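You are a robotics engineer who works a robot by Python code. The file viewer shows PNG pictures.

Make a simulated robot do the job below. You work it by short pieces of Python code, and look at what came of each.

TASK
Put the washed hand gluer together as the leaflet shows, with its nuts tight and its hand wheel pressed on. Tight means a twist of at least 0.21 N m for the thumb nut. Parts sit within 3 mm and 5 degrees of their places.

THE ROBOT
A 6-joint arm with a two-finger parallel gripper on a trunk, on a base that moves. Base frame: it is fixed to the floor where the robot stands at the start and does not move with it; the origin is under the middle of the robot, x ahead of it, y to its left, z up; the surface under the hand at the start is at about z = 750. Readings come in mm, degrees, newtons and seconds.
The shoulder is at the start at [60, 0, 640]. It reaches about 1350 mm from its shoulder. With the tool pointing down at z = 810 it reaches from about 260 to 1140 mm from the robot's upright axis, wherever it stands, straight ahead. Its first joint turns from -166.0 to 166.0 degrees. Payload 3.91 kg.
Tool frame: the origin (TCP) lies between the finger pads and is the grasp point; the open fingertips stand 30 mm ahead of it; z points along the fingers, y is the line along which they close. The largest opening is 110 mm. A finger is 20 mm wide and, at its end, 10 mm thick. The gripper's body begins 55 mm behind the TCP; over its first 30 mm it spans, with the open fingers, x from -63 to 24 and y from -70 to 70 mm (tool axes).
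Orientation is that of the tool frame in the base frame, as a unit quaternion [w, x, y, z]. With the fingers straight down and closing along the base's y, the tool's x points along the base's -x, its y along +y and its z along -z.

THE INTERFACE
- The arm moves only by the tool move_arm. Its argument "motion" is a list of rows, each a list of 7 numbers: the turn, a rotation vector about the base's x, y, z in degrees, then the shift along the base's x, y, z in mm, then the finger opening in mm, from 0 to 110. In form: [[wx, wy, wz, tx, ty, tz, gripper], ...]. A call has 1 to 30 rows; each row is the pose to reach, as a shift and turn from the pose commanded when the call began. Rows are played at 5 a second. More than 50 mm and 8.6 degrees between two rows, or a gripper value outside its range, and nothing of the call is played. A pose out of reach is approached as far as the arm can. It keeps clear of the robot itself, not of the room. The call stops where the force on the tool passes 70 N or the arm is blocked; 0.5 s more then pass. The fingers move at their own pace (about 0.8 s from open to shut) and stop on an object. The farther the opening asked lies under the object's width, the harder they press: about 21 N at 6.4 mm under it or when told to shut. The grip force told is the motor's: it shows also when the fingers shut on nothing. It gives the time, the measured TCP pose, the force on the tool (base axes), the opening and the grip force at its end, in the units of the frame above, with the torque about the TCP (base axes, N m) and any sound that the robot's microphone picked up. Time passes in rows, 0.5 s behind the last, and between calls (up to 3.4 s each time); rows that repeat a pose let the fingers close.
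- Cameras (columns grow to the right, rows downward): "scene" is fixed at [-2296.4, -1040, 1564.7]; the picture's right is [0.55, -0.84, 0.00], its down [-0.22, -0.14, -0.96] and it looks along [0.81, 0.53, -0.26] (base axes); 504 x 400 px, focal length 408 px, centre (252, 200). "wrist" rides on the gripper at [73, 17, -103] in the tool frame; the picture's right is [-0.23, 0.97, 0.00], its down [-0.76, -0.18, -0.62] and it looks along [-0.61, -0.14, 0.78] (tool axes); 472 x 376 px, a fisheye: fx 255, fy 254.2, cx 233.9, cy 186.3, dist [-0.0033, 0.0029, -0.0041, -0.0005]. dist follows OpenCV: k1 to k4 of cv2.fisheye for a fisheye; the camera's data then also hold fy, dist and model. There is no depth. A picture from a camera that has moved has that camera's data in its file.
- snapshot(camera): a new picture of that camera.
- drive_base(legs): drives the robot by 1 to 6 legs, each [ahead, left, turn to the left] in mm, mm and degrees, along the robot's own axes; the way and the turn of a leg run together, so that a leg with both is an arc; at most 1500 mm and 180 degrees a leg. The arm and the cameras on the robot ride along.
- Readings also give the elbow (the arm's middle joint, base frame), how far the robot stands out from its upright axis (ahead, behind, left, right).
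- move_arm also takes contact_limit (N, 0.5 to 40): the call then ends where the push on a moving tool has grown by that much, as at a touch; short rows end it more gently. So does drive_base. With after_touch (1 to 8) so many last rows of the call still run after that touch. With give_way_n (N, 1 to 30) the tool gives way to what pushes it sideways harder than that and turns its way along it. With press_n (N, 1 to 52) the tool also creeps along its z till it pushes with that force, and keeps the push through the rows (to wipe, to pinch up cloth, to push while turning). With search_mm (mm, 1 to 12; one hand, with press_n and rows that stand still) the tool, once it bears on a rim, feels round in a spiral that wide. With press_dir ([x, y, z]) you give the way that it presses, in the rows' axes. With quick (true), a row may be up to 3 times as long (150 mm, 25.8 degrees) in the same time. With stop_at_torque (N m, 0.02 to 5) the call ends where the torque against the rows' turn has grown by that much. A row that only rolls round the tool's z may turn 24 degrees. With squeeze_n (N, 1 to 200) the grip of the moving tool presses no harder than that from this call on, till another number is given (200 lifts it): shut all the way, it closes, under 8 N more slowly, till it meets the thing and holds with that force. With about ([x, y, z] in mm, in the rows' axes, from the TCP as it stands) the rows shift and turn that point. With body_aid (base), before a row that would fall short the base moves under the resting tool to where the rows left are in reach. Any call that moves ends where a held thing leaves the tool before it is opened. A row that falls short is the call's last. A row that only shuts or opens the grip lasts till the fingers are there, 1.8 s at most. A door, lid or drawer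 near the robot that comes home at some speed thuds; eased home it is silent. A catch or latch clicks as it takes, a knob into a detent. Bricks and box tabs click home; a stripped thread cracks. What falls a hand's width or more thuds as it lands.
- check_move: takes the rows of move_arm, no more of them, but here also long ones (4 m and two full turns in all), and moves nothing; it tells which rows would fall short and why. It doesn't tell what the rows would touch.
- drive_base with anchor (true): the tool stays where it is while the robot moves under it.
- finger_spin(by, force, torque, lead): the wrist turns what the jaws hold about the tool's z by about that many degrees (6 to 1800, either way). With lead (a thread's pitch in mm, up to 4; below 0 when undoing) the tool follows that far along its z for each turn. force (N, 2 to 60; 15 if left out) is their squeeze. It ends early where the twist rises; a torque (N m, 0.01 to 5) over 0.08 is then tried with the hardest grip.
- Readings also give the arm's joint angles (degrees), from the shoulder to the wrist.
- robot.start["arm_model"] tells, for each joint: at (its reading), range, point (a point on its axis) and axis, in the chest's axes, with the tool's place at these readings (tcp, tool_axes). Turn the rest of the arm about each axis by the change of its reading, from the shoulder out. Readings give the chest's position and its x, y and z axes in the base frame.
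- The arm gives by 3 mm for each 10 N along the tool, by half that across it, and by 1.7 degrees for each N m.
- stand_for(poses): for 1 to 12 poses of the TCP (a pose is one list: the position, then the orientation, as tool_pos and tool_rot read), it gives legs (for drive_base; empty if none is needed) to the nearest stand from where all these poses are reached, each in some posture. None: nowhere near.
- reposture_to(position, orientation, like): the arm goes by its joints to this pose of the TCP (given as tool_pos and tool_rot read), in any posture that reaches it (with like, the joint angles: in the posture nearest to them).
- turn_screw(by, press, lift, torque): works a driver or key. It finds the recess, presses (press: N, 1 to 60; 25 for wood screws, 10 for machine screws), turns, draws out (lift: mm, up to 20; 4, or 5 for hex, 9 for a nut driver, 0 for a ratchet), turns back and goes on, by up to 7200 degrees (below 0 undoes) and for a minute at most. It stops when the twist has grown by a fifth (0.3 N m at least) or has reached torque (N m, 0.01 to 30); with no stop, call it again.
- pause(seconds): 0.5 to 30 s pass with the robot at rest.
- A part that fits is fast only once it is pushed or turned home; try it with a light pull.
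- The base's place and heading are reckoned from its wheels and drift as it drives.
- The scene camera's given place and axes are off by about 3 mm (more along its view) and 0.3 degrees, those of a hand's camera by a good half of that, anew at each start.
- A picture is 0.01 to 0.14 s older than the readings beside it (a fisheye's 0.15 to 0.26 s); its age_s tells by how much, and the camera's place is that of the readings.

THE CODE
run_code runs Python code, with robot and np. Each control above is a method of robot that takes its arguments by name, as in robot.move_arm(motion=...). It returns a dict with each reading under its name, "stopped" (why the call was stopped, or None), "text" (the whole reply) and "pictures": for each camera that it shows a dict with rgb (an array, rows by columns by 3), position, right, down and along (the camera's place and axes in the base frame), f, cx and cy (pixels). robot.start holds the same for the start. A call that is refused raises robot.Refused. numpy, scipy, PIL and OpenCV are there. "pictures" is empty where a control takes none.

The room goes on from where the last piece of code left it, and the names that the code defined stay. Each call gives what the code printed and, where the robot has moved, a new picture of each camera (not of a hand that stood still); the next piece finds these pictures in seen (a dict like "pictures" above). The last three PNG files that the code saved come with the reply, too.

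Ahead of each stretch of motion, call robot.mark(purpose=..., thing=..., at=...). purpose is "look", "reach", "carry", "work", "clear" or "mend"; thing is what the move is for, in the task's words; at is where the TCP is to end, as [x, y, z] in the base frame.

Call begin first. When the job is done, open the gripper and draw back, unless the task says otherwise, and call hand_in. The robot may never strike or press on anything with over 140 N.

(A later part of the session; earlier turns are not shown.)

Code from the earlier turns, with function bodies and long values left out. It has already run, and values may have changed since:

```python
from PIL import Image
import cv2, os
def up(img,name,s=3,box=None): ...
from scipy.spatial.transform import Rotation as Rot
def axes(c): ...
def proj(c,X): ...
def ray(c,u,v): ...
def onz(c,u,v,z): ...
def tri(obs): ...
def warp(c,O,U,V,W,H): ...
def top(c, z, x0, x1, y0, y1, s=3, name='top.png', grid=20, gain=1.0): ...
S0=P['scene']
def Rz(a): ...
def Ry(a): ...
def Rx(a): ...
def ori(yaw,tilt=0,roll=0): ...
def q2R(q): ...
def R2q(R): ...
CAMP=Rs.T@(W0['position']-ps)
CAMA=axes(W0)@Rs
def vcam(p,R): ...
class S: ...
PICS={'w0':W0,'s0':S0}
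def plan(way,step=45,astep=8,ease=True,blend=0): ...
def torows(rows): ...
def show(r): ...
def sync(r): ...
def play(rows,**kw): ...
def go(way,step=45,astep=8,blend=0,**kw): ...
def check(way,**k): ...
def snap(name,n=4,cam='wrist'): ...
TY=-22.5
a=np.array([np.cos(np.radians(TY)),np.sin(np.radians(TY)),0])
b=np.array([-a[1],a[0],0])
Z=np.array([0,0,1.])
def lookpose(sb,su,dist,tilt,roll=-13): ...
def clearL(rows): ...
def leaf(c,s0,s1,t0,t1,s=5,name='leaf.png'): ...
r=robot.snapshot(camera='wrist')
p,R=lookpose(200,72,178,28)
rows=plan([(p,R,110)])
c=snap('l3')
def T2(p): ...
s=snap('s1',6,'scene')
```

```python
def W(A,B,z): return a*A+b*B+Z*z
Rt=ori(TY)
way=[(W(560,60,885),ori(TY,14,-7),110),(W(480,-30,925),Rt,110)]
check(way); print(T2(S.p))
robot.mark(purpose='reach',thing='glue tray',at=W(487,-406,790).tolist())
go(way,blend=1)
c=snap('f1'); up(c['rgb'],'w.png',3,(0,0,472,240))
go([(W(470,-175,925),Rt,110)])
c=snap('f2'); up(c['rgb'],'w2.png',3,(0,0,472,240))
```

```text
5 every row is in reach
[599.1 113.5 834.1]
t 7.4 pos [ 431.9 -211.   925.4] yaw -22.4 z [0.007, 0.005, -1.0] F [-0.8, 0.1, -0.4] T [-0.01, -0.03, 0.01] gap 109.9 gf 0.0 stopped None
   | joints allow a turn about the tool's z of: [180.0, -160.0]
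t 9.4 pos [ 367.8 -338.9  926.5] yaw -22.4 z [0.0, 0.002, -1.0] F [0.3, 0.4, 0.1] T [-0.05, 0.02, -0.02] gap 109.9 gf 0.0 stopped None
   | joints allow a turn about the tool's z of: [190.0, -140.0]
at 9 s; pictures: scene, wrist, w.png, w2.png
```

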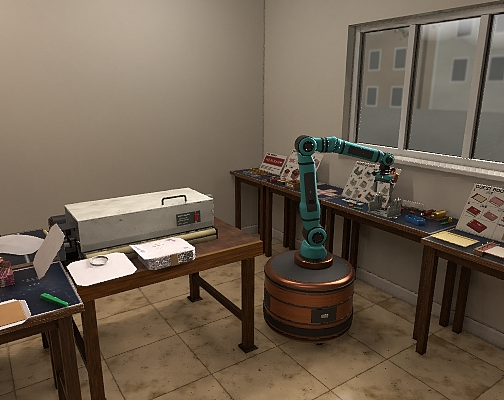

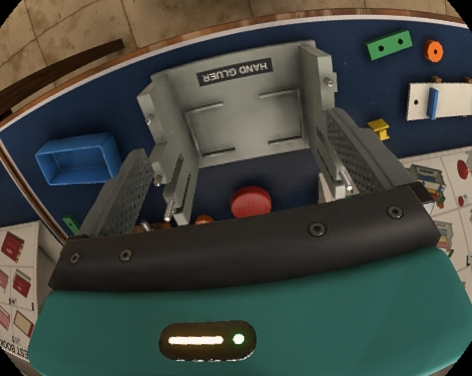

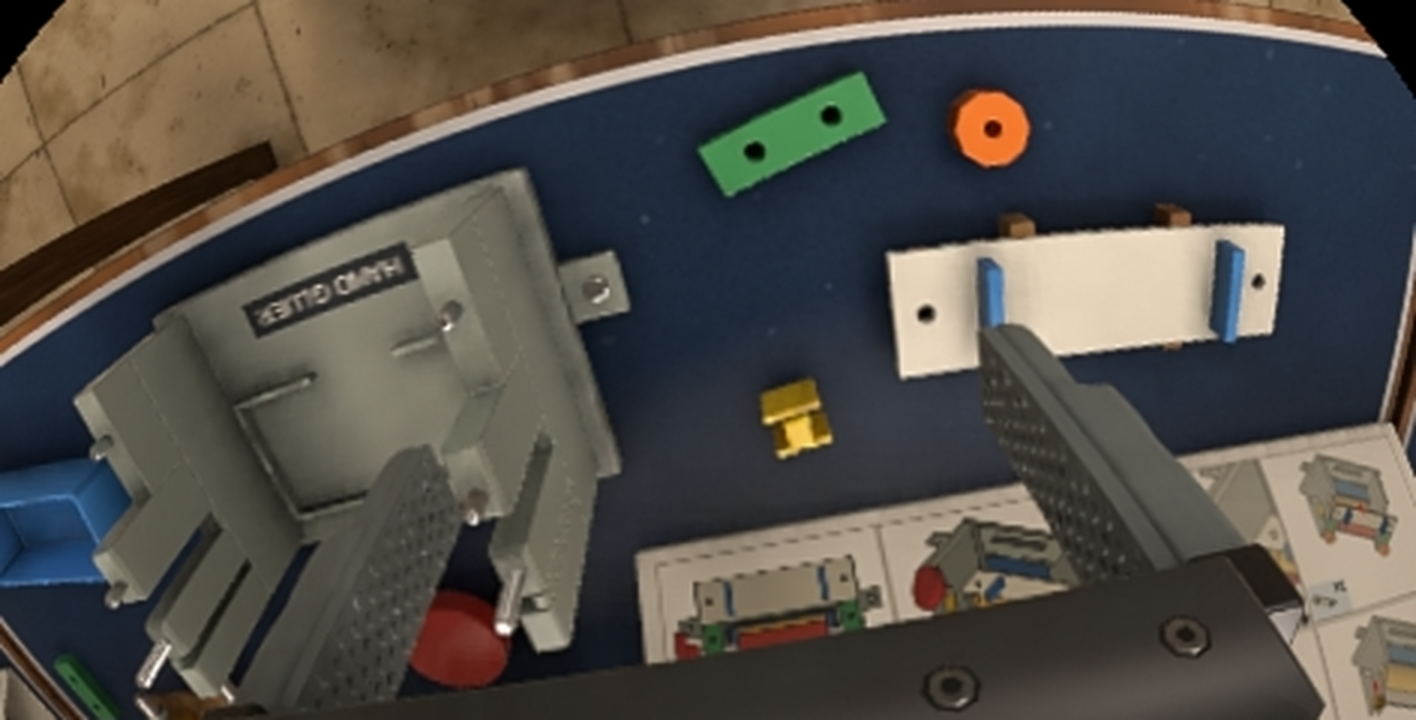

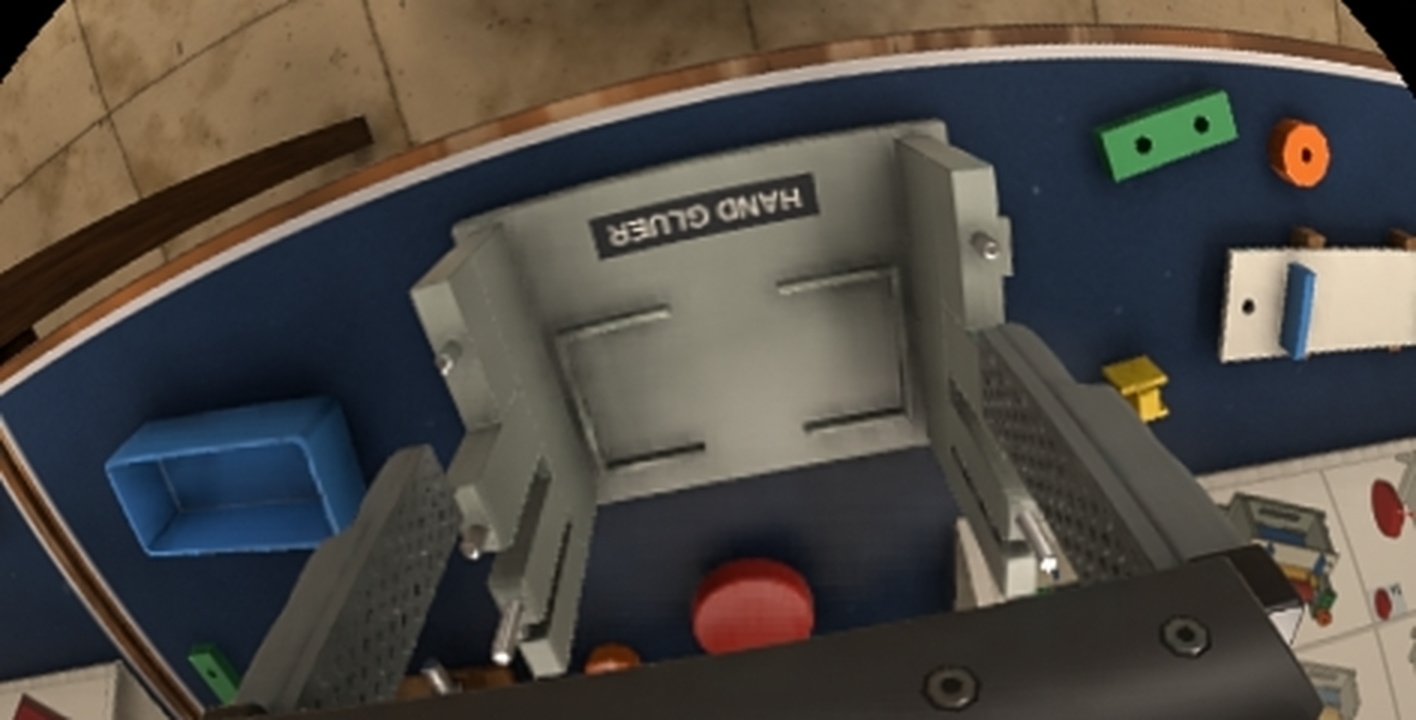

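```python
def topT(c,z,A0,A1,B0,B1,s=3,name='top.png',grid=10,gain=1.0,lab=None):
    Wd=int((B1-B0)*s);H=int((A1-A0)*s)
    im=warp(c,W(A1,B1,z),-b/s,-a/s,Wd,H)
    im=np.clip(255*(im/255.)**(1/gain),0,255).astype(np.uint8).copy()
    if grid:
        ov=im.copy(); lab=lab or grid
        for x in np.arange(np.ceil(A0/grid)*grid,A1,grid):
            r=int(round((A1-x)*s)); cv2.line(ov,(0,r),(Wd,r),(0,255,255),1)
            if x%lab==0:
                for o in(im,ov): cv2.putText(o,'%d'%x,(2,r-2),0,0.4,(255,255,0),1)
        for y in np.arange(np.ceil(B0/grid)*grid,B1,grid):
            q=int(round((B1-y)*s)); cv2.line(ov,(q,0),(q,H),(0,255,255),1)
            if y%lab==0:
                for o in(im,ov): cv2.putText(o,'%d'%y,(q+2,12),0,0.4,(255,255,0),1)
        im=cv2.addWeighted(im,0.8,ov,0.2,0)
    if name: Image.fromarray(im).save(name)
    return im
c=PICS['f2']
for u,v in [(108,465),(305,437),(150,553)]: print(T2(onz(c,u/3,v/3,790)))
go([(W(480,-385,915),Rt,110)])
c=snap('f3'); up(c['rgb'],'w.png',3,(0,0,472,240))
topT(PICS['f2'],756,400,570,-290,-50,s=5.5,name='top.png',gain=1.2)
```

```text
[ 466.6 -450.7  790. ]
[ 486.5 -337.1  790. ]
[ 516.8 -460.3  790. ]
t 10.9 pos [ 295.5 -538.1  918.5] yaw -22.5 z [0.005, 0.005, -1.0] F [0.3, 0.0, -0.4] T [0.01, 0.04, 0.05] gap 109.9 gf 0.1 stopped None
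   | joints allow a turn about the tool's z of: [210.0, -120.0]
at 11 s; pictures: scene, wrist, w.png, top.png
```

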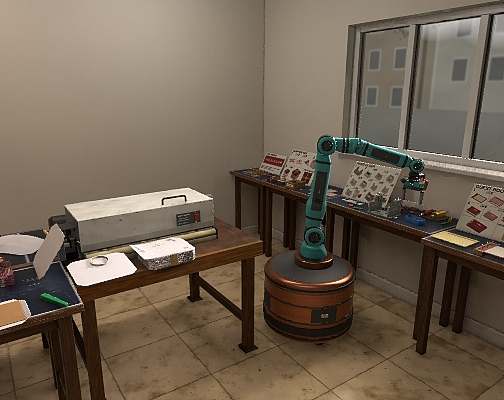

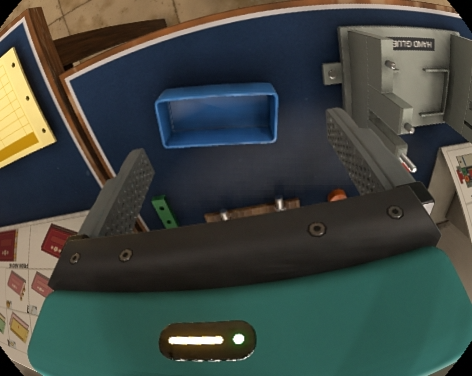

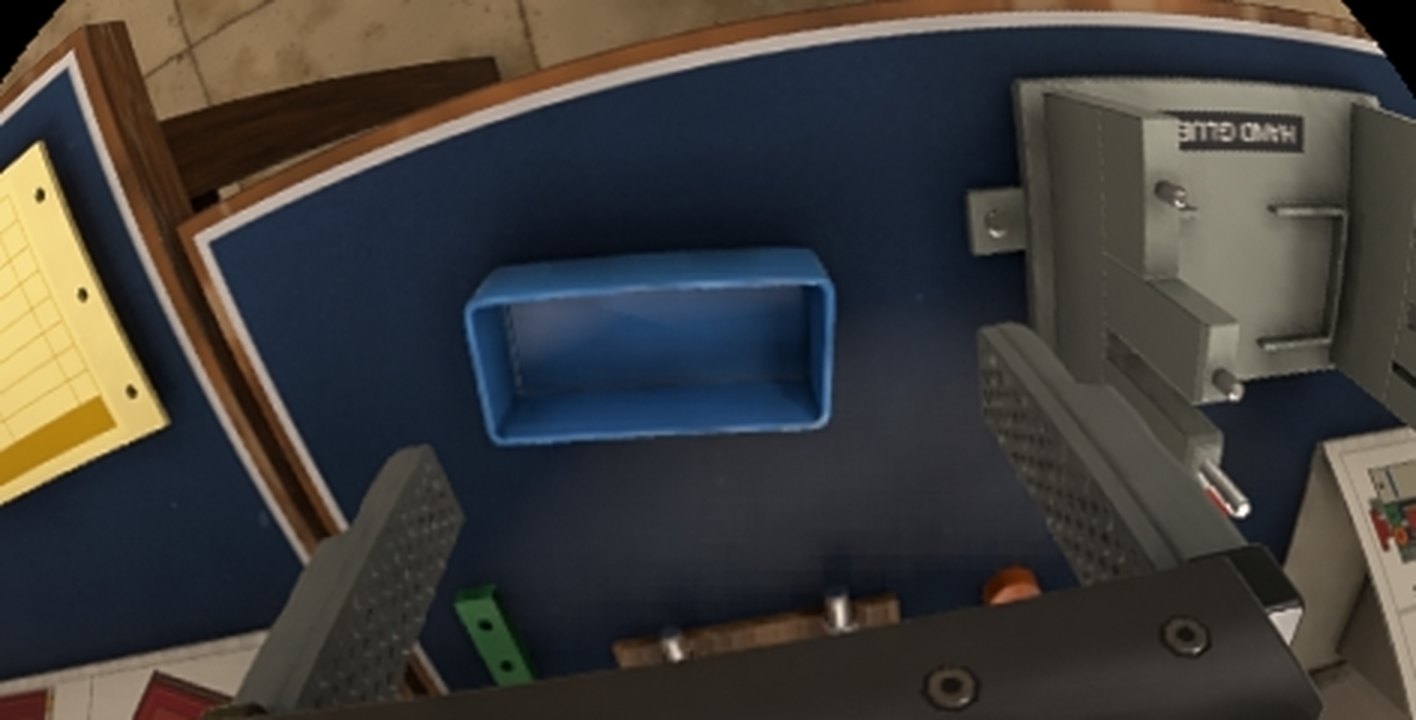

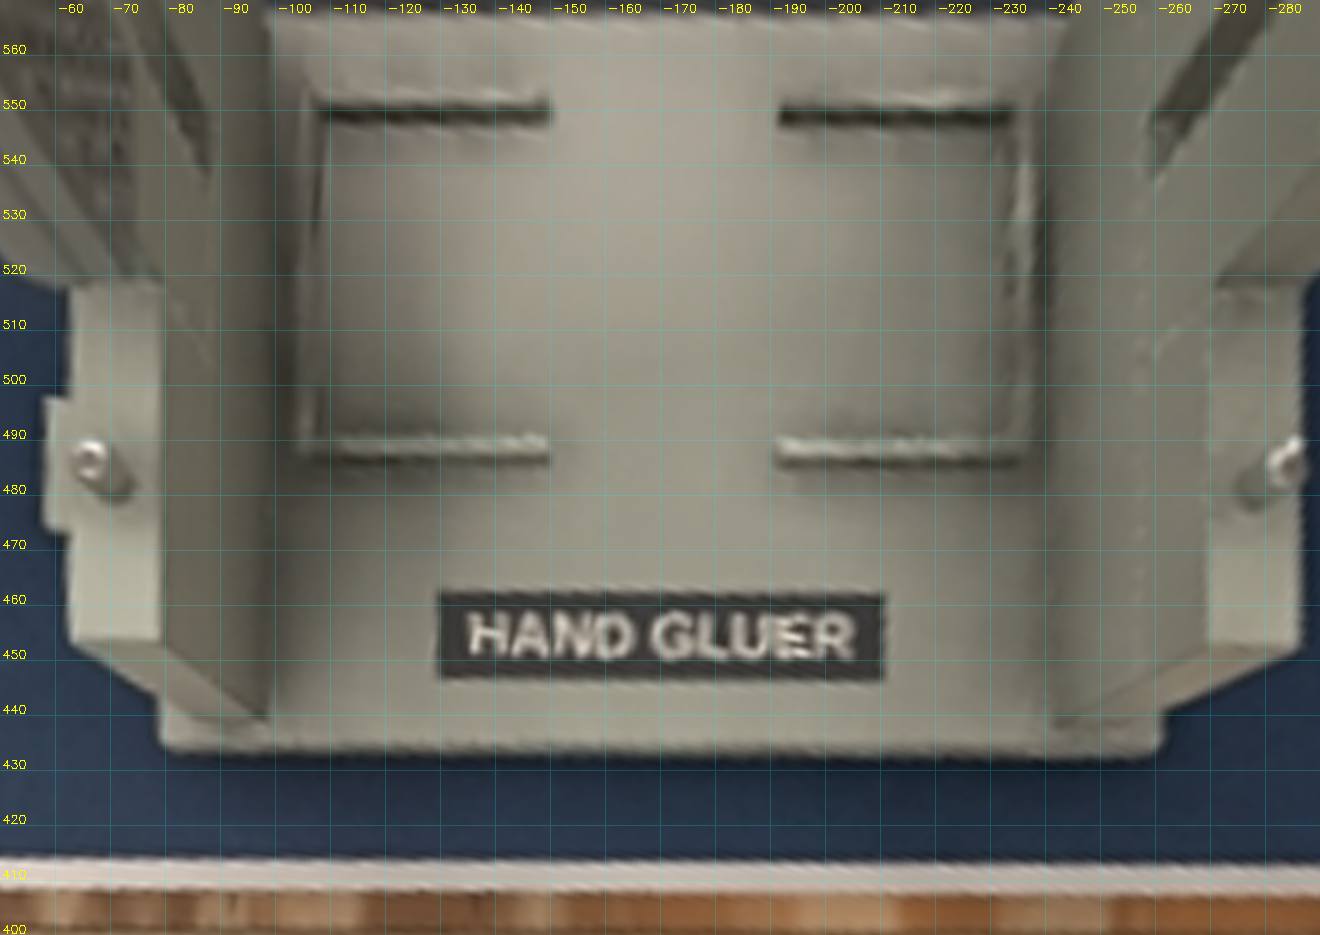

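```python
def q3(u,v,s=3): return ((u+0.5)/s-0.5,(v+0.5)/s-0.5)
F={'pinLF':{'f1':(450,318),'f2':(990,250)},
'pinRF':{'f1':(100,450),'f2':(447,364),'f3':(1178,198)},
'pinRM':{'f1':(115,598),'f2':(472,548),'f3':(1233,391)},
'studR':{'f1':(147,678),'f2':(502,655),'f3':(1240,508)},
'studL':{'f1':(506,627),'f2':(1047,563)},
'g1a':{'f1':(755,151),'f2':(1143,145)},'g1b':{'f1':(830,116),'f2':(1201,124)},
'nutL':{'f1':(992,128),'f2':(1306,155)},'plateR':{'f1':(926,313),'f2':(1248,306),'w0':(1148,60)},
'plateL':{'f1':(1258,281),'w0':(1331,165)},
'labFL':{'f1':(406,243),'f2':(811,174),'f3':(1302,116)},'labBL':{'f1':(419,277),'f2':(819,213),'f3':(1303,152)},
'cheekRF':{'f1':(74,400),'f2':(412,291),'f3':(1143,118)},
'g2a':{'f3':(485,625),'w0':(120,125)},'g2b':{'f3':(506,665),'w0':(121,169)},
'trayFR':{'f2':(108,465),'f3':(468,305)},'trayBR':{'f2':(148,553),'f3':(495,442)},'trayFL':{'f2':(305,437),'f3':(831,283)},
'leafBR':{'f1':(637,552),'w0':(867,143),'f3':(1322,443)}}
for k,o in F.items():
    X,res=tri([(PICS[n],*q3(*uv)) for n,uv in o.items()]); print(k,T2(X),res)
for n in ['l1','l2','l3','f1','f2','f3']:
    c=PICS[n]; R=axes(c).T@CAMA; print(n,T2(c['position']-R@CAMP),T2(c['tp']),np.round(R[:,2],4).tolist(),c['age_s'])
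```

```text
pinLF [457.8 -94.3 839.7] [array([0.2, 0.7]), array([-0.1, -0.7])]
pinRF [ 458.9 -247.6  835.5] [array([1.3, 1.3]), array([-1.6, -0.6]), array([ 0.5, -1.4])]
pinRM [ 501.6 -248.   868.5] [array([1.1, 1.2]), array([-1.4,  0.2]), array([ 0.4, -1.9])]
studR [ 531.1 -248.1  880.6] [array([0.7, 1.7]), array([-0.9, -0.6]), array([ 0.1, -1.8])]
studL [528.5 -95.3 885.2] [array([0. , 0.2]), array([ 0. , -0.2])]
g1a [446.4  -3.9 765.7] [array([0.2, 0.8]), array([-0.1, -0.7])]
g1b [438.6  23.  766.5] [array([0.2, 0.5]), array([-0.1, -0.5])]
nutL [449.8  78.2 768.1] [array([0.2, 0.6]), array([-0.1, -0.6])]
plateR [517.8  48.2 765.8] [array([1.6, 1.1]), array([-1.8, -0.1]), array([ 0.7, -0.7])]
plateL [520.7 202.7 762.9] [array([0.5, 0.3]), array([-0.3, -0.2])]
labFL [ 446.1 -132.2  759.8] [array([1.5, 0.7]), array([-2. , -0.1]), array([ 0.7, -0.7])]
labBL [ 460.8 -132.1  760.3] [array([1.6, 1.1]), array([-2.,  0.]), array([ 0.7, -1.2])]
cheekRF [ 437.4 -253.5  828.2] [array([1.6, 0.2]), array([-2.2,  0.7]), array([ 0.9, -1.2])]
g2a [ 625.9 -525.1  758.7] [array([ 0.6, -0.6]), array([-0.6,  0.3])]
g2b [ 654.3 -526.   758.9] [array([ 0.5, -0.5]), array([-0.5,  0.3])]
trayFR [ 468.9 -462.1  780.9] [array([0.1, 0.2]), array([-0.1, -0.3])]
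trayBR [ 520.3 -471.1  783.1] [array([0.2, 0.6]), array([-0.2, -0.8])]
trayFL [ 489.9 -343.4  782.1] [array([0.2, 0.6]), array([-0.2, -0.8])]
leafBR [613.4 -89.8 752.4] [array([1.5, 1.8]), array([-0.5, -1.1]), array([-0.5, -0.8])]
l1 [649.4  25.8 992.8] [647.7  25.9 991.7] [0.7126, -0.301, -0.6338] 0.252
l2 [639.9 219.  956. ] [637.7 218.4 955.6] [0.6653, -0.2739, -0.6947] 0.227
l3 [597.7 113.8 835.2] [598.1 114.1 835.1] [0.4337, -0.1766, -0.8836] 0.243
f1 [479.5 -29.2 925.5] [479.8 -29.7 925.4] [0.0028, 0.0052, -1.0001] 0.232
f2 [ 467.5 -172.3  926.9] [ 469.5 -172.4  926.5] [0.0009, 0.0012, -1.0] 0.239
f3 [ 480.1 -383.   918.4] [ 478.9 -384.1  918.5] [0.0035, 0.0041, -1.0] 0.245
at 11 s; pictures: none, as the robot has not moved
```

```python
from PIL import ImageDraw
def crop(c,box,s=8,name=None,gain=1.0,marks=None,lines=None,tick=10):
    im=np.asarray(c['rgb'],float); im=np.clip(255*(im/255.)**(1/gain),0,255).astype(np.uint8)
    u0,v0,u1,v1=box
    M=np.array([[1/s,0,u0],[0,1/s,v0]],float)
    o=cv2.warpAffine(im,M,(int((u1-u0)*s),int((v1-v0)*s)),flags=cv2.INTER_CUBIC|cv2.WARP_INVERSE_MAP)
    if tick:
        for u in range(int(np.ceil(u0/tick))*tick,int(u1),tick):
            x=int((u-u0)*s); cv2.line(o,(x,0),(x,6),(255,255,0),1); cv2.putText(o,str(u),(x+1,16),0,0.35,(255,255,0),1)
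        for v in range(int(np.ceil(v0/tick))*tick,int(v1),tick):
            y=int((v-v0)*s); cv2.line(o,(0,y),(6,y),(255,255,0),1); cv2.putText(o,str(v),(8,y+4),0,0.35,(255,255,0),1)
    for L in (lines or []):
        col=(255,0,255)
        if isinstance(L,tuple): L,col=L
        L=np.asarray(L,float); LL=np.concatenate([np.linspace(L[i],L[i+1],8) for i in range(len(L)-1)])
        uv=(proj(c,LL)-[u0,v0])*s; cv2.polylines(o,[np.round(uv*16).astype(np.int32)],False,col,1,cv2.LINE_AA,4)
    for X in (marks or []):
        uv=(proj(c,X)-[u0,v0])*s; cv2.drawMarker(o,(int(round(uv[0])),int(round(uv[1]))),(0,255,0),cv2.MARKER_CROSS,9,1)
    if name: Image.fromarray(o).save(name)
    return o
c=dict(PICS['f3']); ct=vcam(np.zeros(3),np.eye(3)); ct['position']=np.array([73.,17,-103]); ct['rgb']=PICS['l1']['rgb']
L=[[[10,y,-30],[10,y,30],[-10,y,30],[-10,y,-30]] for y in(-55,55)]+[[[10,y,30],[10,y*65/55,30],[10,y*65/55,0]] for y in(-55,55)]
o1=crop(ct,(90,130,170,230),8,lines=L,gain=1.6);o2=crop(ct,(310,95,390,195),8,lines=L,gain=1.6)
Image.fromarray(np.hstack([o1,o2])).save('fing.png')
crop(PICS['f2'],(125,30,365,235),5.5,'f2.png',gain=1.1)
crop(PICS['f1'],(10,45,220,240),6,'f1.png',gain=1.1);
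```

```text
at 11 s; pictures: fing.png, f2.png, f1.png
```

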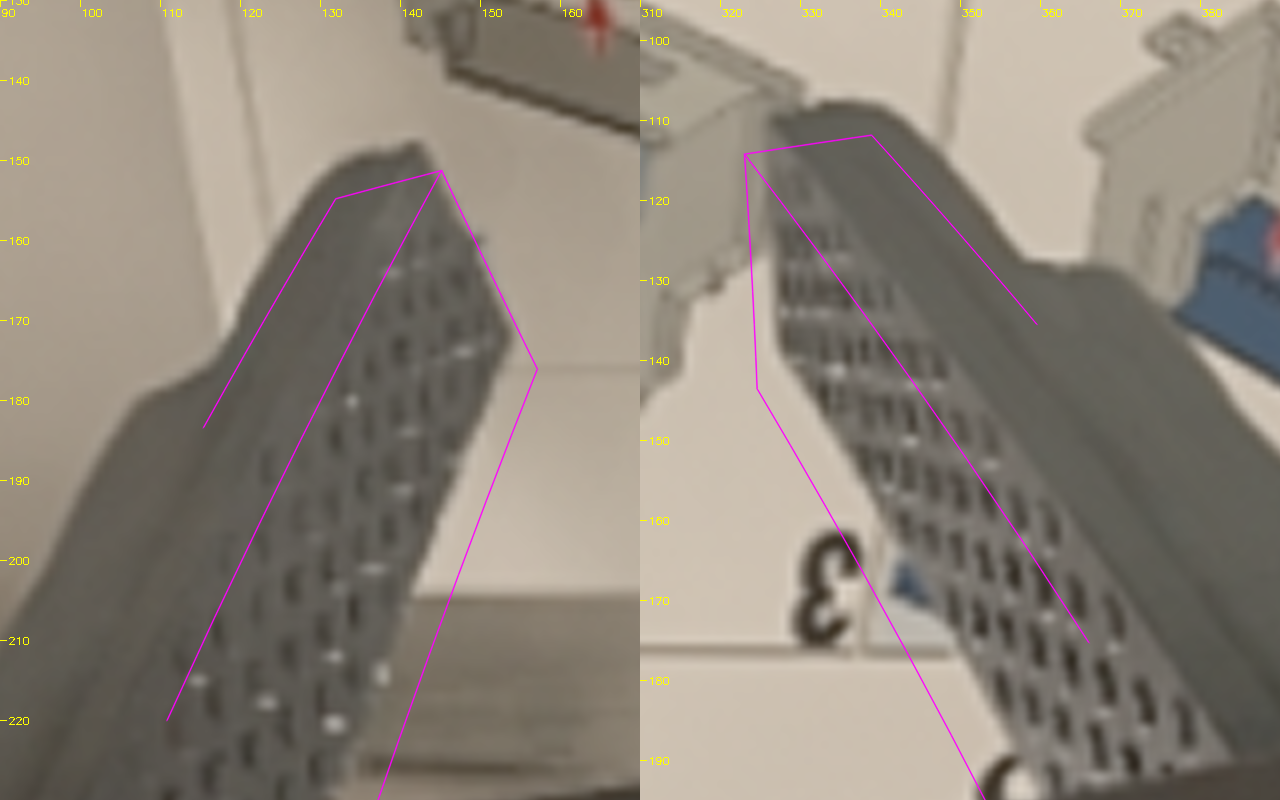

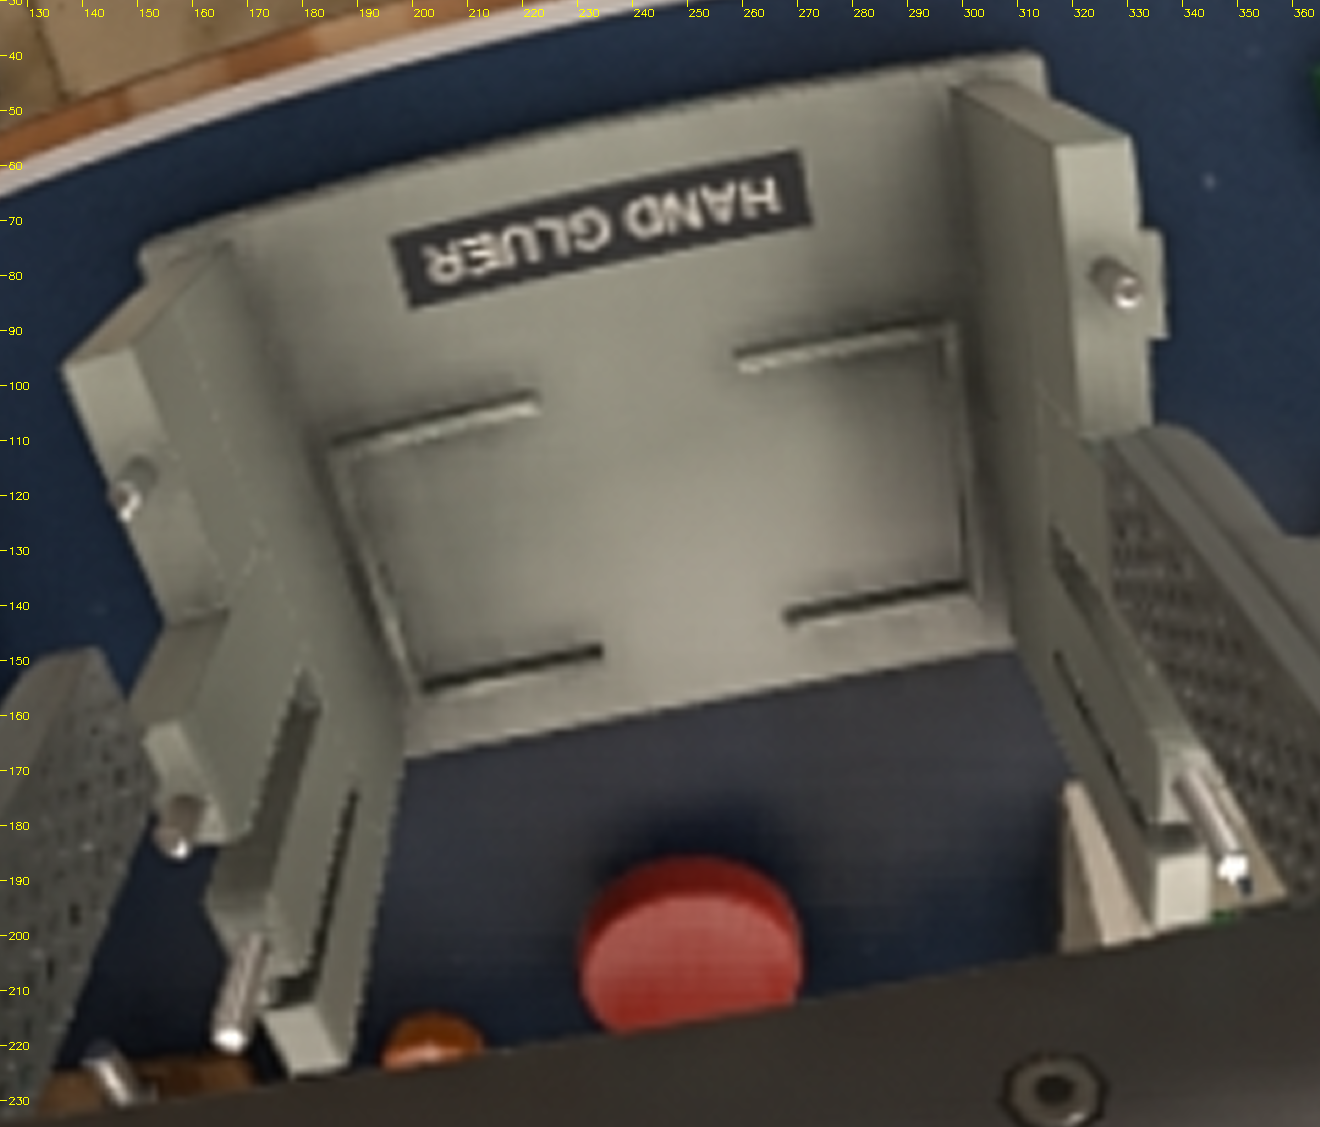

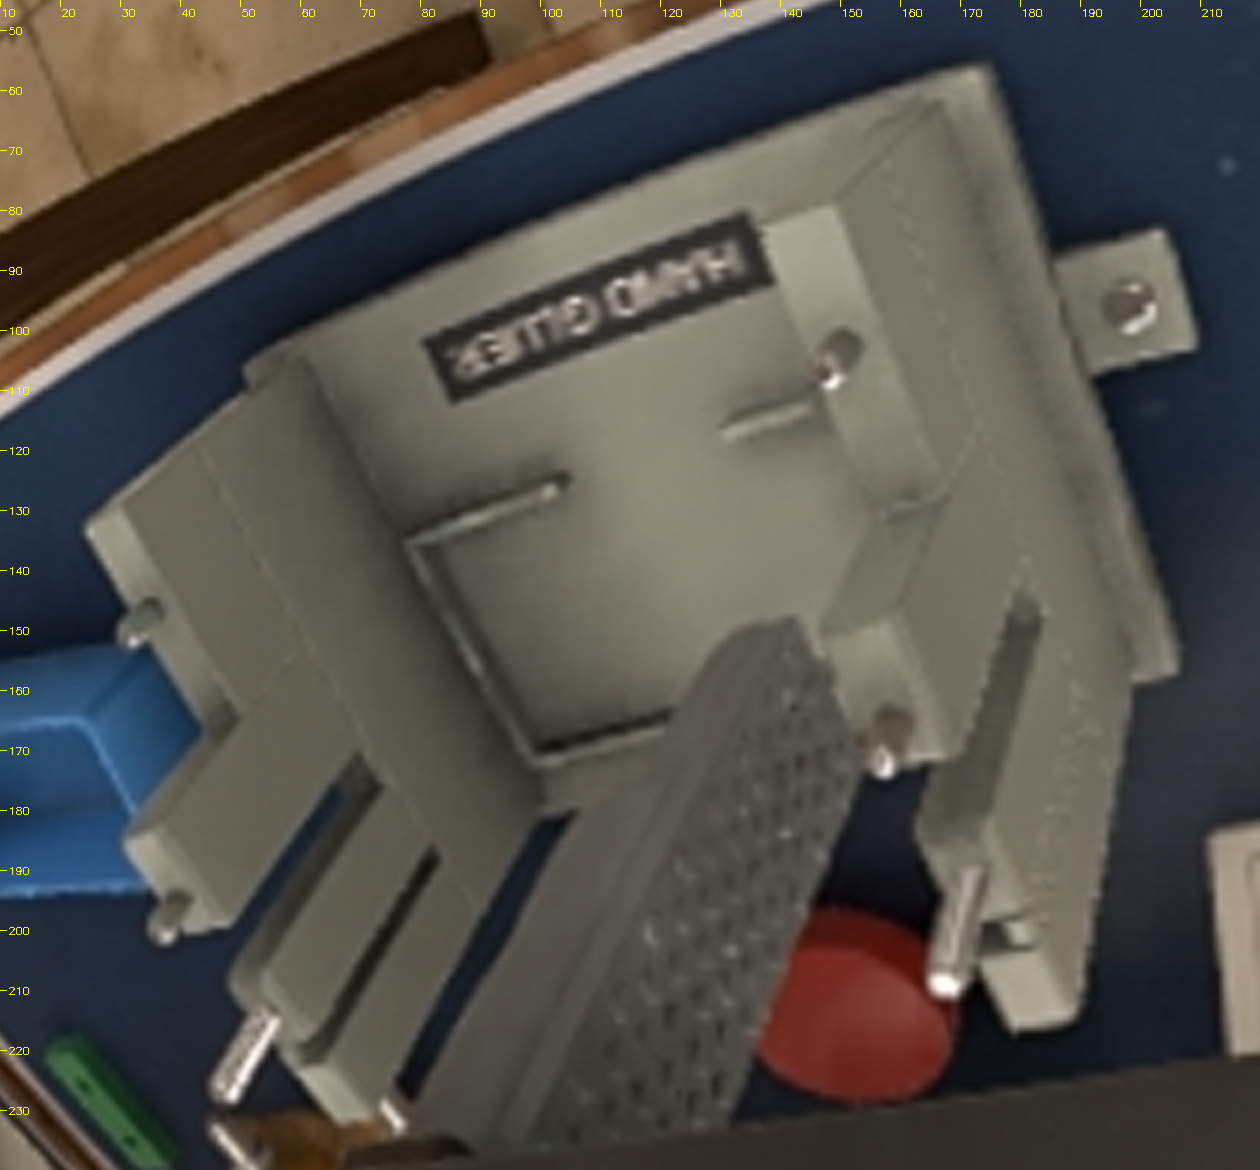

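```python
crop(PICS['f3'],(315,15,472,185),7,'f3.png',gain=1.1)
crop(PICS['f3'],(145,70,295,160),8,'f3t.png',gain=1.3)
crop(PICS['f2'],(25,120,135,195),10,'f2t.png',gain=1.3);
```

```text
at 11 s; pictures: f3.png, f3t.png, f2t.png
```

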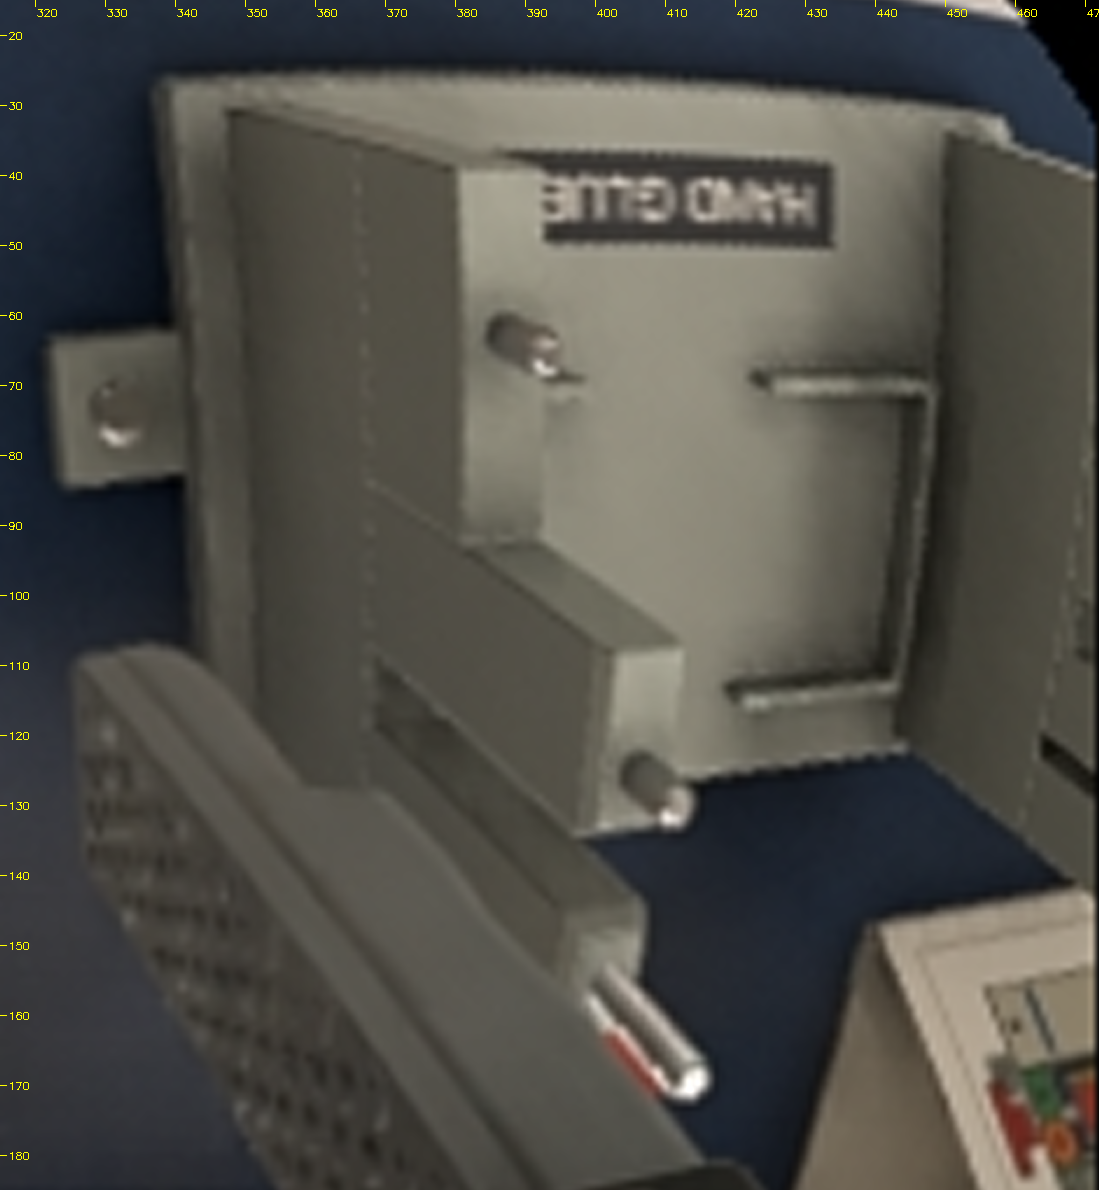

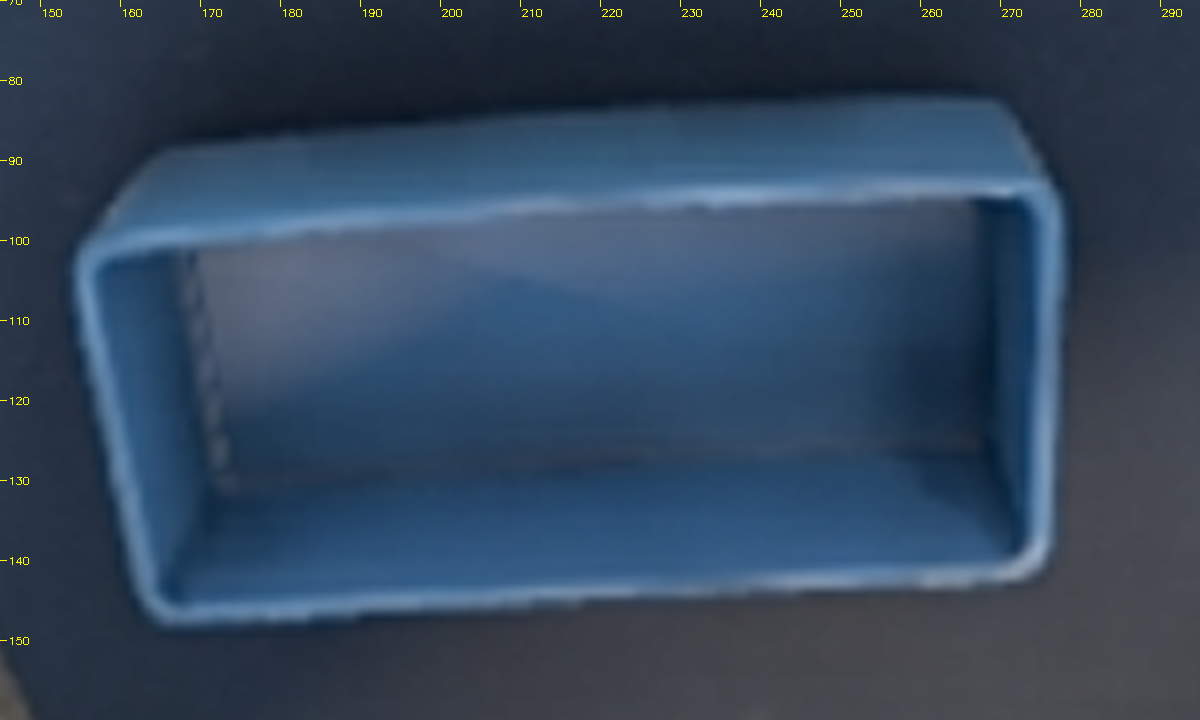

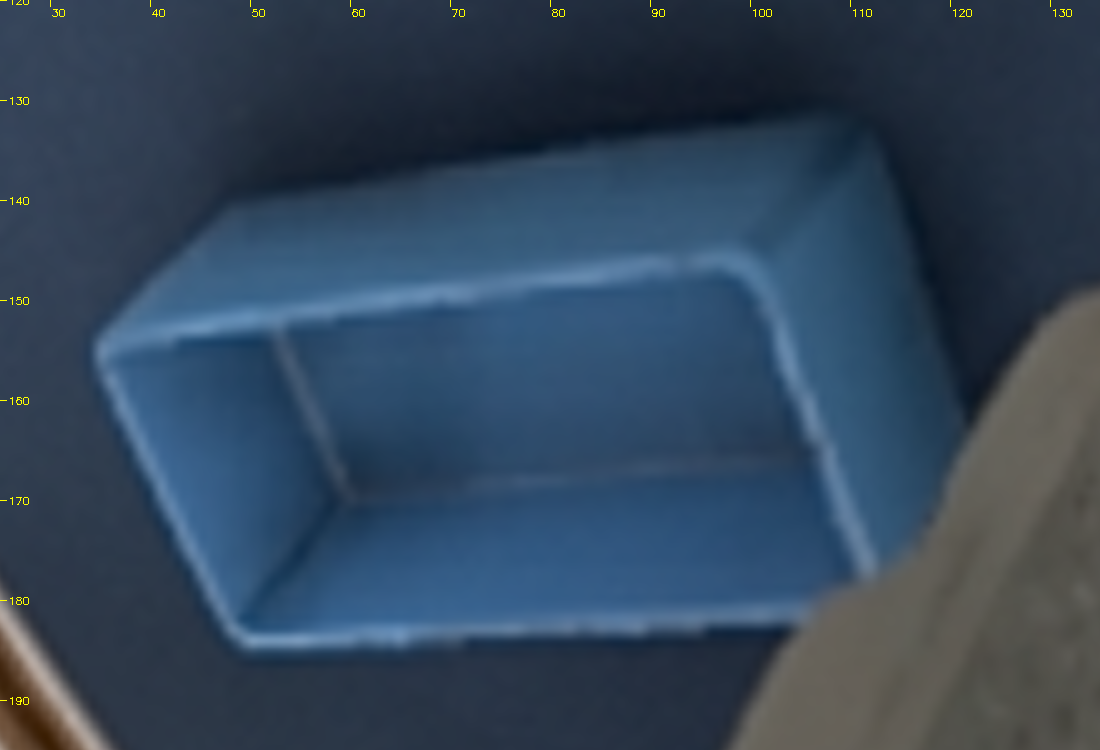

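```python
from scipy.optimize import least_squares
MP=np.array([73.,17,-103])
u_,s_,vt_=np.linalg.svd(CAMA); CAMA=u_@vt_
PR={}   # name -> (mean,sigma)
VAL={}
OBS=[]  # (pic, fn, (u,v), sigma)
def par(**k):
    for n,v in k.items():
        PR[n]=v if isinstance(v,tuple) else (v,30.); VAL.setdefault(n,PR[n][0])
par(mx=(0,2.),my=(0,2.),mz=(0,2.),mrx=(0,.2),mry=(0,.2),mrz=(0,.2))
SIGP,SIGR=0.6,0.15
def toolpose(n,v=None):
    v=v or VAL; c=PICS[n]; U,_,Vt=np.linalg.svd(axes(c).T@CAMA); R=U@Vt; p=c['position']-R@MP
    if n+'_x' in v:
        R=Rot.from_rotvec(np.radians([v[n+'_rx'],v[n+'_ry'],v[n+'_rz']])).as_matrix()@R; p=p+[v[n+'_x'],v[n+'_y'],v[n+'_z']]
    return p,R
def mount(v=None):
    v=v or VAL
    return MP+[v['mx'],v['my'],v['mz']],CAMA@Rot.from_rotvec(np.radians([v['mrx'],v['mry'],v['mrz']])).as_matrix().T
def cam(n,v=None):
    p,R=toolpose(n,v); mp,mA=mount(v); c=dict(PICS[n]); A=mA@R.T
    c.update(position=p+R@mp,right=A[0],down=A[1],along=A[2]); return c
def tcam(n,v=None):
    mp,mA=mount(v); c=dict(PICS[n]); c.update(position=mp,right=mA[0],down=mA[1],along=mA[2]); return c
def addpic(n,sp=None,sr=None):
    if n+'_x' not in PR: par(**{n+'_'+k:(0,sp or SIGP) for k in 'xyz'},**{n+'_r'+k:(0,sr or SIGR) for k in 'xyz'})
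class V(dict):
    __getattr__=dict.__getitem__
def FW(v,fa,fb,fz):
    t=np.radians(v['Fyaw']); return W(v['FA']+fa*np.cos(t)-fb*np.sin(t),v['FB']+fa*np.sin(t)+fb*np.cos(t),v['Fz']+fz)
def ob(n,expr,uv,sg=0.4,box=None,s=None,tool=False):
    if box is not None: uv=(box[0]+uv[0]/s,box[1]+uv[1]/s)
    addpic(n); OBS.append((n,expr,np.array(uv,float),sg,tool,compile(expr,'e','eval')))
def ev(code,v):
    return np.asarray(eval(code,{'F':lambda x,y,z:FW(v,x,y,z),'W':W,'np':np,'O':lambda k,x,y,z:OW(v,k,x,y,z)},v),float)
def OW(v,k,x,y,z):
    t=np.radians(v[k+'yaw']); return W(v[k+'A']+x*np.cos(t)-y*np.sin(t),v[k+'B']+x*np.sin(t)+y*np.cos(t),v['zt']+z)
EXTRA=[]
def solve(free=None,verbose=True,thr=1.2):
    names=[n for n in PR if free is None or any(n==f or n.startswith(f+'_') for f in free)]
    def res(x,raw=False):
        v=dict(VAL); v.update(zip(names,x)); cs={}; out=[]
        for n,e,uv,sg,tool,code in OBS:
            if (n,tool) not in cs: cs[n,tool]=(tcam if tool else cam)(n,v)
            out.append((proj(cs[n,tool],ev(code,v))-uv)/(1 if raw else sg))
        if raw: return out
        return np.r_[np.concatenate(out),[(v[n]-PR[n][0])/PR[n][1] for n in names],[f(v) for f in EXTRA]]
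    r=least_squares(res,[VAL[n] for n in names],loss='soft_l1',f_scale=2.0)
    VAL.update(zip(names,r.x)); raw=res(r.x,True)
    sd=np.sqrt(np.diag(np.linalg.pinv(r.jac.T@r.jac)))
    if verbose:
        print('rms',np.sqrt(np.mean(np.square(raw))).round(2))
        print(', '.join('%s=%.2f(%.1f)'%(n,VAL[n],s) for n,s in zip(names,sd) if '_' not in n))
        for n in sorted({o[0] for o in OBS}): print(n,[round(VAL[n+'_'+k],2) for k in('x','y','z','rx','ry','rz')],end='; ')
        print()
        for o,d in zip(OBS,raw):
            if np.abs(d).max()>thr: print('  big',o[0],o[1],d)
par(FA=515.,FB=-171.,Fz=758.,Fyaw=(0,3),zt=(750.,2.),la0=-69.,la1=-54.,lb=40.,ca0=-77.,ca1=-30.,ca2=43.,bi=71.,bo=83.,h1=70.,h2=100.,sw=6.,g0=24.,g1=29.,p1=-57.,p2=-15.,p3=15.,bp=77.,hp=8.,hs=22.,hsl=36.,hg=45.)
def many(n,box,s,L,sg=0.4):
    for e,u,v in L: ob(n,e,(u,v),sg,box,s)
many('f2',(125,30),5.5,[('F(la0,lb,0)',800,150),('F(la1,lb,0)',812,225),('F(la0,-lb,0)',389,237),('F(la1,-lb,0)',409,309),
('F(ca0,bi,h1)',1057,148),('F(ca0,bo,h1)',1131,138),('F(ca0,bi,0)',953,88),('F(ca0,-bi,h1)',133,350),('F(ca0,-bo,h1)',62,371),('F(ca0,-bi,0)',232,243),
('F(ca1,-bi,h1)',229,610),('F(ca1,-bo,h1)',168,626),('F(ca1,-bi,h2)',180,724),('F(-sw,-bi,h2)',226,843),('F(ca2,-bi,h2)',349,1067),('F(ca2,-bo,h2)',293,1076),
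('F(g1,-bi,h2)',318,1003),('F(ca2,bi,h2)',1155,925),('F(g1,bi,h2)',1156,851),('F(g1,bo,h2)',1207,845),
('F(p1,bp,h1+hp)',1127,291),('F(p1,-bp,h1+hp)',124,500),('F(p2,-bp,h2+hp)',178,846),('F(p3,-bp,h2+hs)',232,1037),('F(p3,bp,h2+hs)',1234,866),('F(-sw,-bi,hsl)',307,670),('F(sw,-bi,hsl)',318,712)])
many('f1',(10,45),6,[('F(la0,lb,0)',748,211),('F(la1,lb,0)',773,287),('F(la0,-lb,0)',422,339),('F(la1,-lb,0)',451,404),
('F(ca0,bo,h1)',838,204),('F(ca0,bi,h1)',762,226),('F(ca0,bo,0)',945,100),('F(ca0,-bo,h1)',83,531),('F(ca0,-bi,h1)',124,508),
('F(ca1,bo,h1)',945,497),('F(ca1,bi,h1)',880,517),('F(ca1,bo,h2)',897,622),('F(ca1,bi,h2)',820,637),('F(-sw,bo,h2)',945,757),('F(ca2,bo,h2)',1079,1022),('F(ca2,bi,h2)',1012,1033),
('F(ca1,-bi,h1)',238,720),('F(ca1,-bo,h2)',122,847),('F(ca1,-bi,h2)',155,827),('F(-sw,-bi,h2)',230,930),
('F(p1,bp,h1+hp)',831,372),('F(p1,-bp,h1+hp)',133,633),('F(p2,bp,h2+hp)',882,762),('F(p2,-bp,h2+hp)',164,930),('F(p3,bp,h2+hs)',946,985),('F(p3,-bp,h2+hs)',226,1090),
('F(-sw,-bi,hsl)',362,755),('F(sw,-bi,hsl)',385,788),('F(g0,-bi,hg)',433,850)])
many('f3',(315,15),7,[('F(la0,lb,0)',833,165),('F(la1,lb,0)',834,246),('F(ca0,-bo,0)',228,111),('F(ca0,-bo,h1)',459,169),('F(ca0,-bi,h1)',543,169),('F(ca0,bi,0)',947,132),
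('F(ca1,-bo,h1)',465,545),('F(ca1,-bi,h1)',542,540),('F(ca1,-bo,h2)',611,651),('F(ca1,-bi,h2)',681,646),('F(-sw,-bo,h2)',578,836),('F(p1,-bp,h1+hp)',543,355),('F(p2,-bp,h2+hp)',674,807),('F(p3,-bp,h2+hs)',688,1080),('F(-sw,-bo,hsl)',378,655),('F(sw,-bo,hsl)',374,722),('F(g0,bi,hg)',1040,733)])
# loose points
par(pRA=518.,pRB=48.,pLA=520.,pLB=202.,pz=765.,g1aA=446.,g1aB=-4.,g1bA=438.,g1bB=23.,g2aA=626.,g2aB=-525.,g2bA=654.,g2bB=-526.,gz=760.,n1A=450.,n1B=78.,nz=765.,lfA=613.,lfB=-90.,lfz=751.)
for k,e in dict(plateR='W(pRA,pRB,pz)',plateL='W(pLA,pLB,pz)',g1a='W(g1aA,g1aB,gz)',g1b='W(g1bA,g1bB,gz)',g2a='W(g2aA,g2aB,gz)',g2b='W(g2bA,g2bB,gz)',nutL='W(n1A,n1B,nz)',leafBR='W(lfA,lfB,lfz)').items():
    for n,uv in F[k].items(): ob(n,e,q3(*uv),0.5)
par(fo=(55,1.0),fw=(10,0.5),ft=(30,0.7))
for e,uv in [('[fw,-fo,ft]',(142.5,147.3)),('[-fw,-fo,ft]',(154.3,171.7)),('[fw,fo,ft]',(325.7,109.5)),('[-fw,fo,ft]',(327.2,138))]: ob('f3',e,uv,0.7,tool=True)
solve()
```

```text
rms 0.5
mx=-2.91(0.9), my=-0.81(0.4), mz=-0.16(1.5), mrx=-0.02(0.1), mry=-0.08(0.1), mrz=-0.12(0.1), FA=519.10(1.0), FB=-172.72(0.6), Fz=761.61(1.8), Fyaw=-0.20(0.1), zt=750.00(2.0), la0=-70.01(0.4), la1=-54.69(0.4), lb=39.74(0.2), ca0=-77.49(0.3), ca1=-29.40(0.3), ca2=45.90(0.4), bi=70.67(0.2), bo=82.02(0.2), h1=67.36(0.5), h2=100.63(0.5), sw=5.47(0.2), g0=24.21(0.6), g1=29.11(0.4), p1=-56.55(0.3), p2=-13.56(0.3), p3=15.30(0.4), bp=76.08(0.2), hp=8.66(0.3), hs=20.91(0.4), hsl=44.81(0.6), hg=41.32(0.7), pRA=520.66(1.3), pRB=46.66(1.2), pLA=522.58(1.5), pLB=198.88(2.1), pz=767.67(2.4), g1aA=451.56(1.2), g1aB=-3.64(0.9), g1bA=443.61(1.2), g1bB=23.98(1.0), g2aA=628.15(1.7), g2aB=-523.47(1.5), g2bA=656.60(1.8), g2bB=-524.34(1.5), gz=760.95(2.1), n1A=454.78(1.3), n1B=79.90(1.6), nz=763.36(2.9), lfA=615.60(1.3), lfB=-89.55(0.8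), lfz=755.38(2.2), fo=56.24(0.7), fw=9.71(0.2), ft=30.04(0.7)
f1 [np.float64(0.6), np.float64(0.8), np.float64(0.08), np.float64(-0.24), np.float64(-0.46), np.float64(0.1)]; f2 [np.float64(-0.23), np.float64(-2.17), np.float64(-0.19), np.float64(0.0), np.float64(0.13), np.float64(-0.16)]; f3 [np.float64(0.13), np.float64(0.39), np.float64(-0.17), np.float64(0.25), np.float64(-0.08), np.float64(0.07)]; w0 [np.float64(-0.49), np.float64(0.02), np.float64(0.28), np.float64(-0.05), np.float64(0.25), np.float64(0.03)]; 
  big f2 F(-sw,-bi,h2) [2.5 0.4]
  big f2 F(ca2,bi,h2) [-0.8  1.2]
  big f2 F(g1,bo,h2) [ 2.  -0.2]
  big f2 F(-sw,-bi,hsl) [-1.1 -1.3]
  big f1 F(-sw,bo,h2) [2.3 0.7]
at 11 s; pictures: none, as the robot has not moved
```

```python
def pt(n,box,s,u,v,z): return T2(onz(cam(n),box[0]+u/s,box[1]+v/s,z))
def toF(X):
    t=np.radians(VAL['Fyaw']); d=np.asarray(X)-[VAL['FA'],VAL['FB'],VAL['Fz']]
    return np.array([d[0]*np.cos(t)+d[1]*np.sin(t),-d[0]*np.sin(t)+d[1]*np.cos(t),d[2]])
def Fw(x,y,z): return FW(VAL,x,y,z)
E={'front':[('f3',170,237),('f3',540,207),('f3',950,186),('f2',200,330),('f2',450,296),('f2',680,263)],
'rear':[('f3',250,610),('f3',600,590),('f3',950,576),('f2',300,640),('f2',560,627),('f2',780,615)],
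'R':[('f3',95,330),('f3',135,540),('f2',130,415),('f2',205,580)],'L':[('f3',1048,280),('f3',1040,500),('f2',780,340),('f2',850,530)]}
BX={'f3':((145,70),8),'f2':((25,120),10)}
def tr(x):
    A,B,t,w,l,z=x; t=np.radians(t); o=[]
    for k,Ls in E.items():
        for n,u,v in Ls:
            d=pt(n,*BX[n],u,v,z)[:2]-[A,B]; e=np.array([d[0]*np.cos(t)+d[1]*np.sin(t),-d[0]*np.sin(t)+d[1]*np.cos(t)])
            o.append({'front':e[0]+w,'rear':e[0]-w,'R':e[1]+l,'L':e[1]-l}[k])
    return o
r=least_squares(tr,[505,-405,-10,26,60,785]); print(r.x,np.round(r.fun,1)); TRAY=r.x
for u,v in[(540,118),(900,97)]: print('foot',[pt('f3',*BX['f3'],u,v,z) for z in(750,753,756)])
for nm,(u,v) in dict(frontribtop=(800,358),frontribtop2=(460,418),rearribfoot=(520,663),rearribfoot2=(880,593),rearribtop=(520,682),endR=(365,550),endL=(965,450)).items():
    print(nm,[toF(pt('f2',(125,30),5.5,u,v,VAL['Fz']+h)) for h in(0,5)])
```

```text
[ 506.7 -406.6  -10.4   26.6   58.9  787.1] [ 0.5  0.7  0.1 -0.4 -0.2 -0.7  0.6  0.7  0.7 -0.9 -0.5 -0.5  0.1 -0.2  0.6 -0.5  0.4  0.4 -0.4 -0.4]
foot [array([ 479.4, -405.7,  750. ]), array([ 478.7, -405.2,  753. ]), array([ 477.9, -404.8,  756. ])]
foot [array([ 487.4, -357.7,  750. ]), array([ 486.6, -357.8,  753. ]), array([ 485.7, -357.9,  756. ])]
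frontribtop [array([-27.6,  32.6,   0. ]), array([-29.3,  32.2,   5. ])]
frontribtop2 [array([-29.7, -36.6,   0. ]), array([-31.4, -35.7,   5. ])]
rearribfoot [array([ 29.4, -39.3,   0. ]), array([ 26.6, -38.3,   5. ])]
rearribfoot2 [array([29. , 41.5,  0. ]), array([26.2, 41. ,  5. ])]
rearribtop [array([ 34.2, -40.6,   0. ]), array([ 31.4, -39.6,   5. ])]
endR [array([ -5.7, -64.4,   0. ]), array([ -7.8, -63. ,   5. ])]
endL [array([-1.4, 63.6,  0. ]), array([-3.6, 62.7,  5. ])]
at 11 s; pictures: none, as the robot has not moved
```

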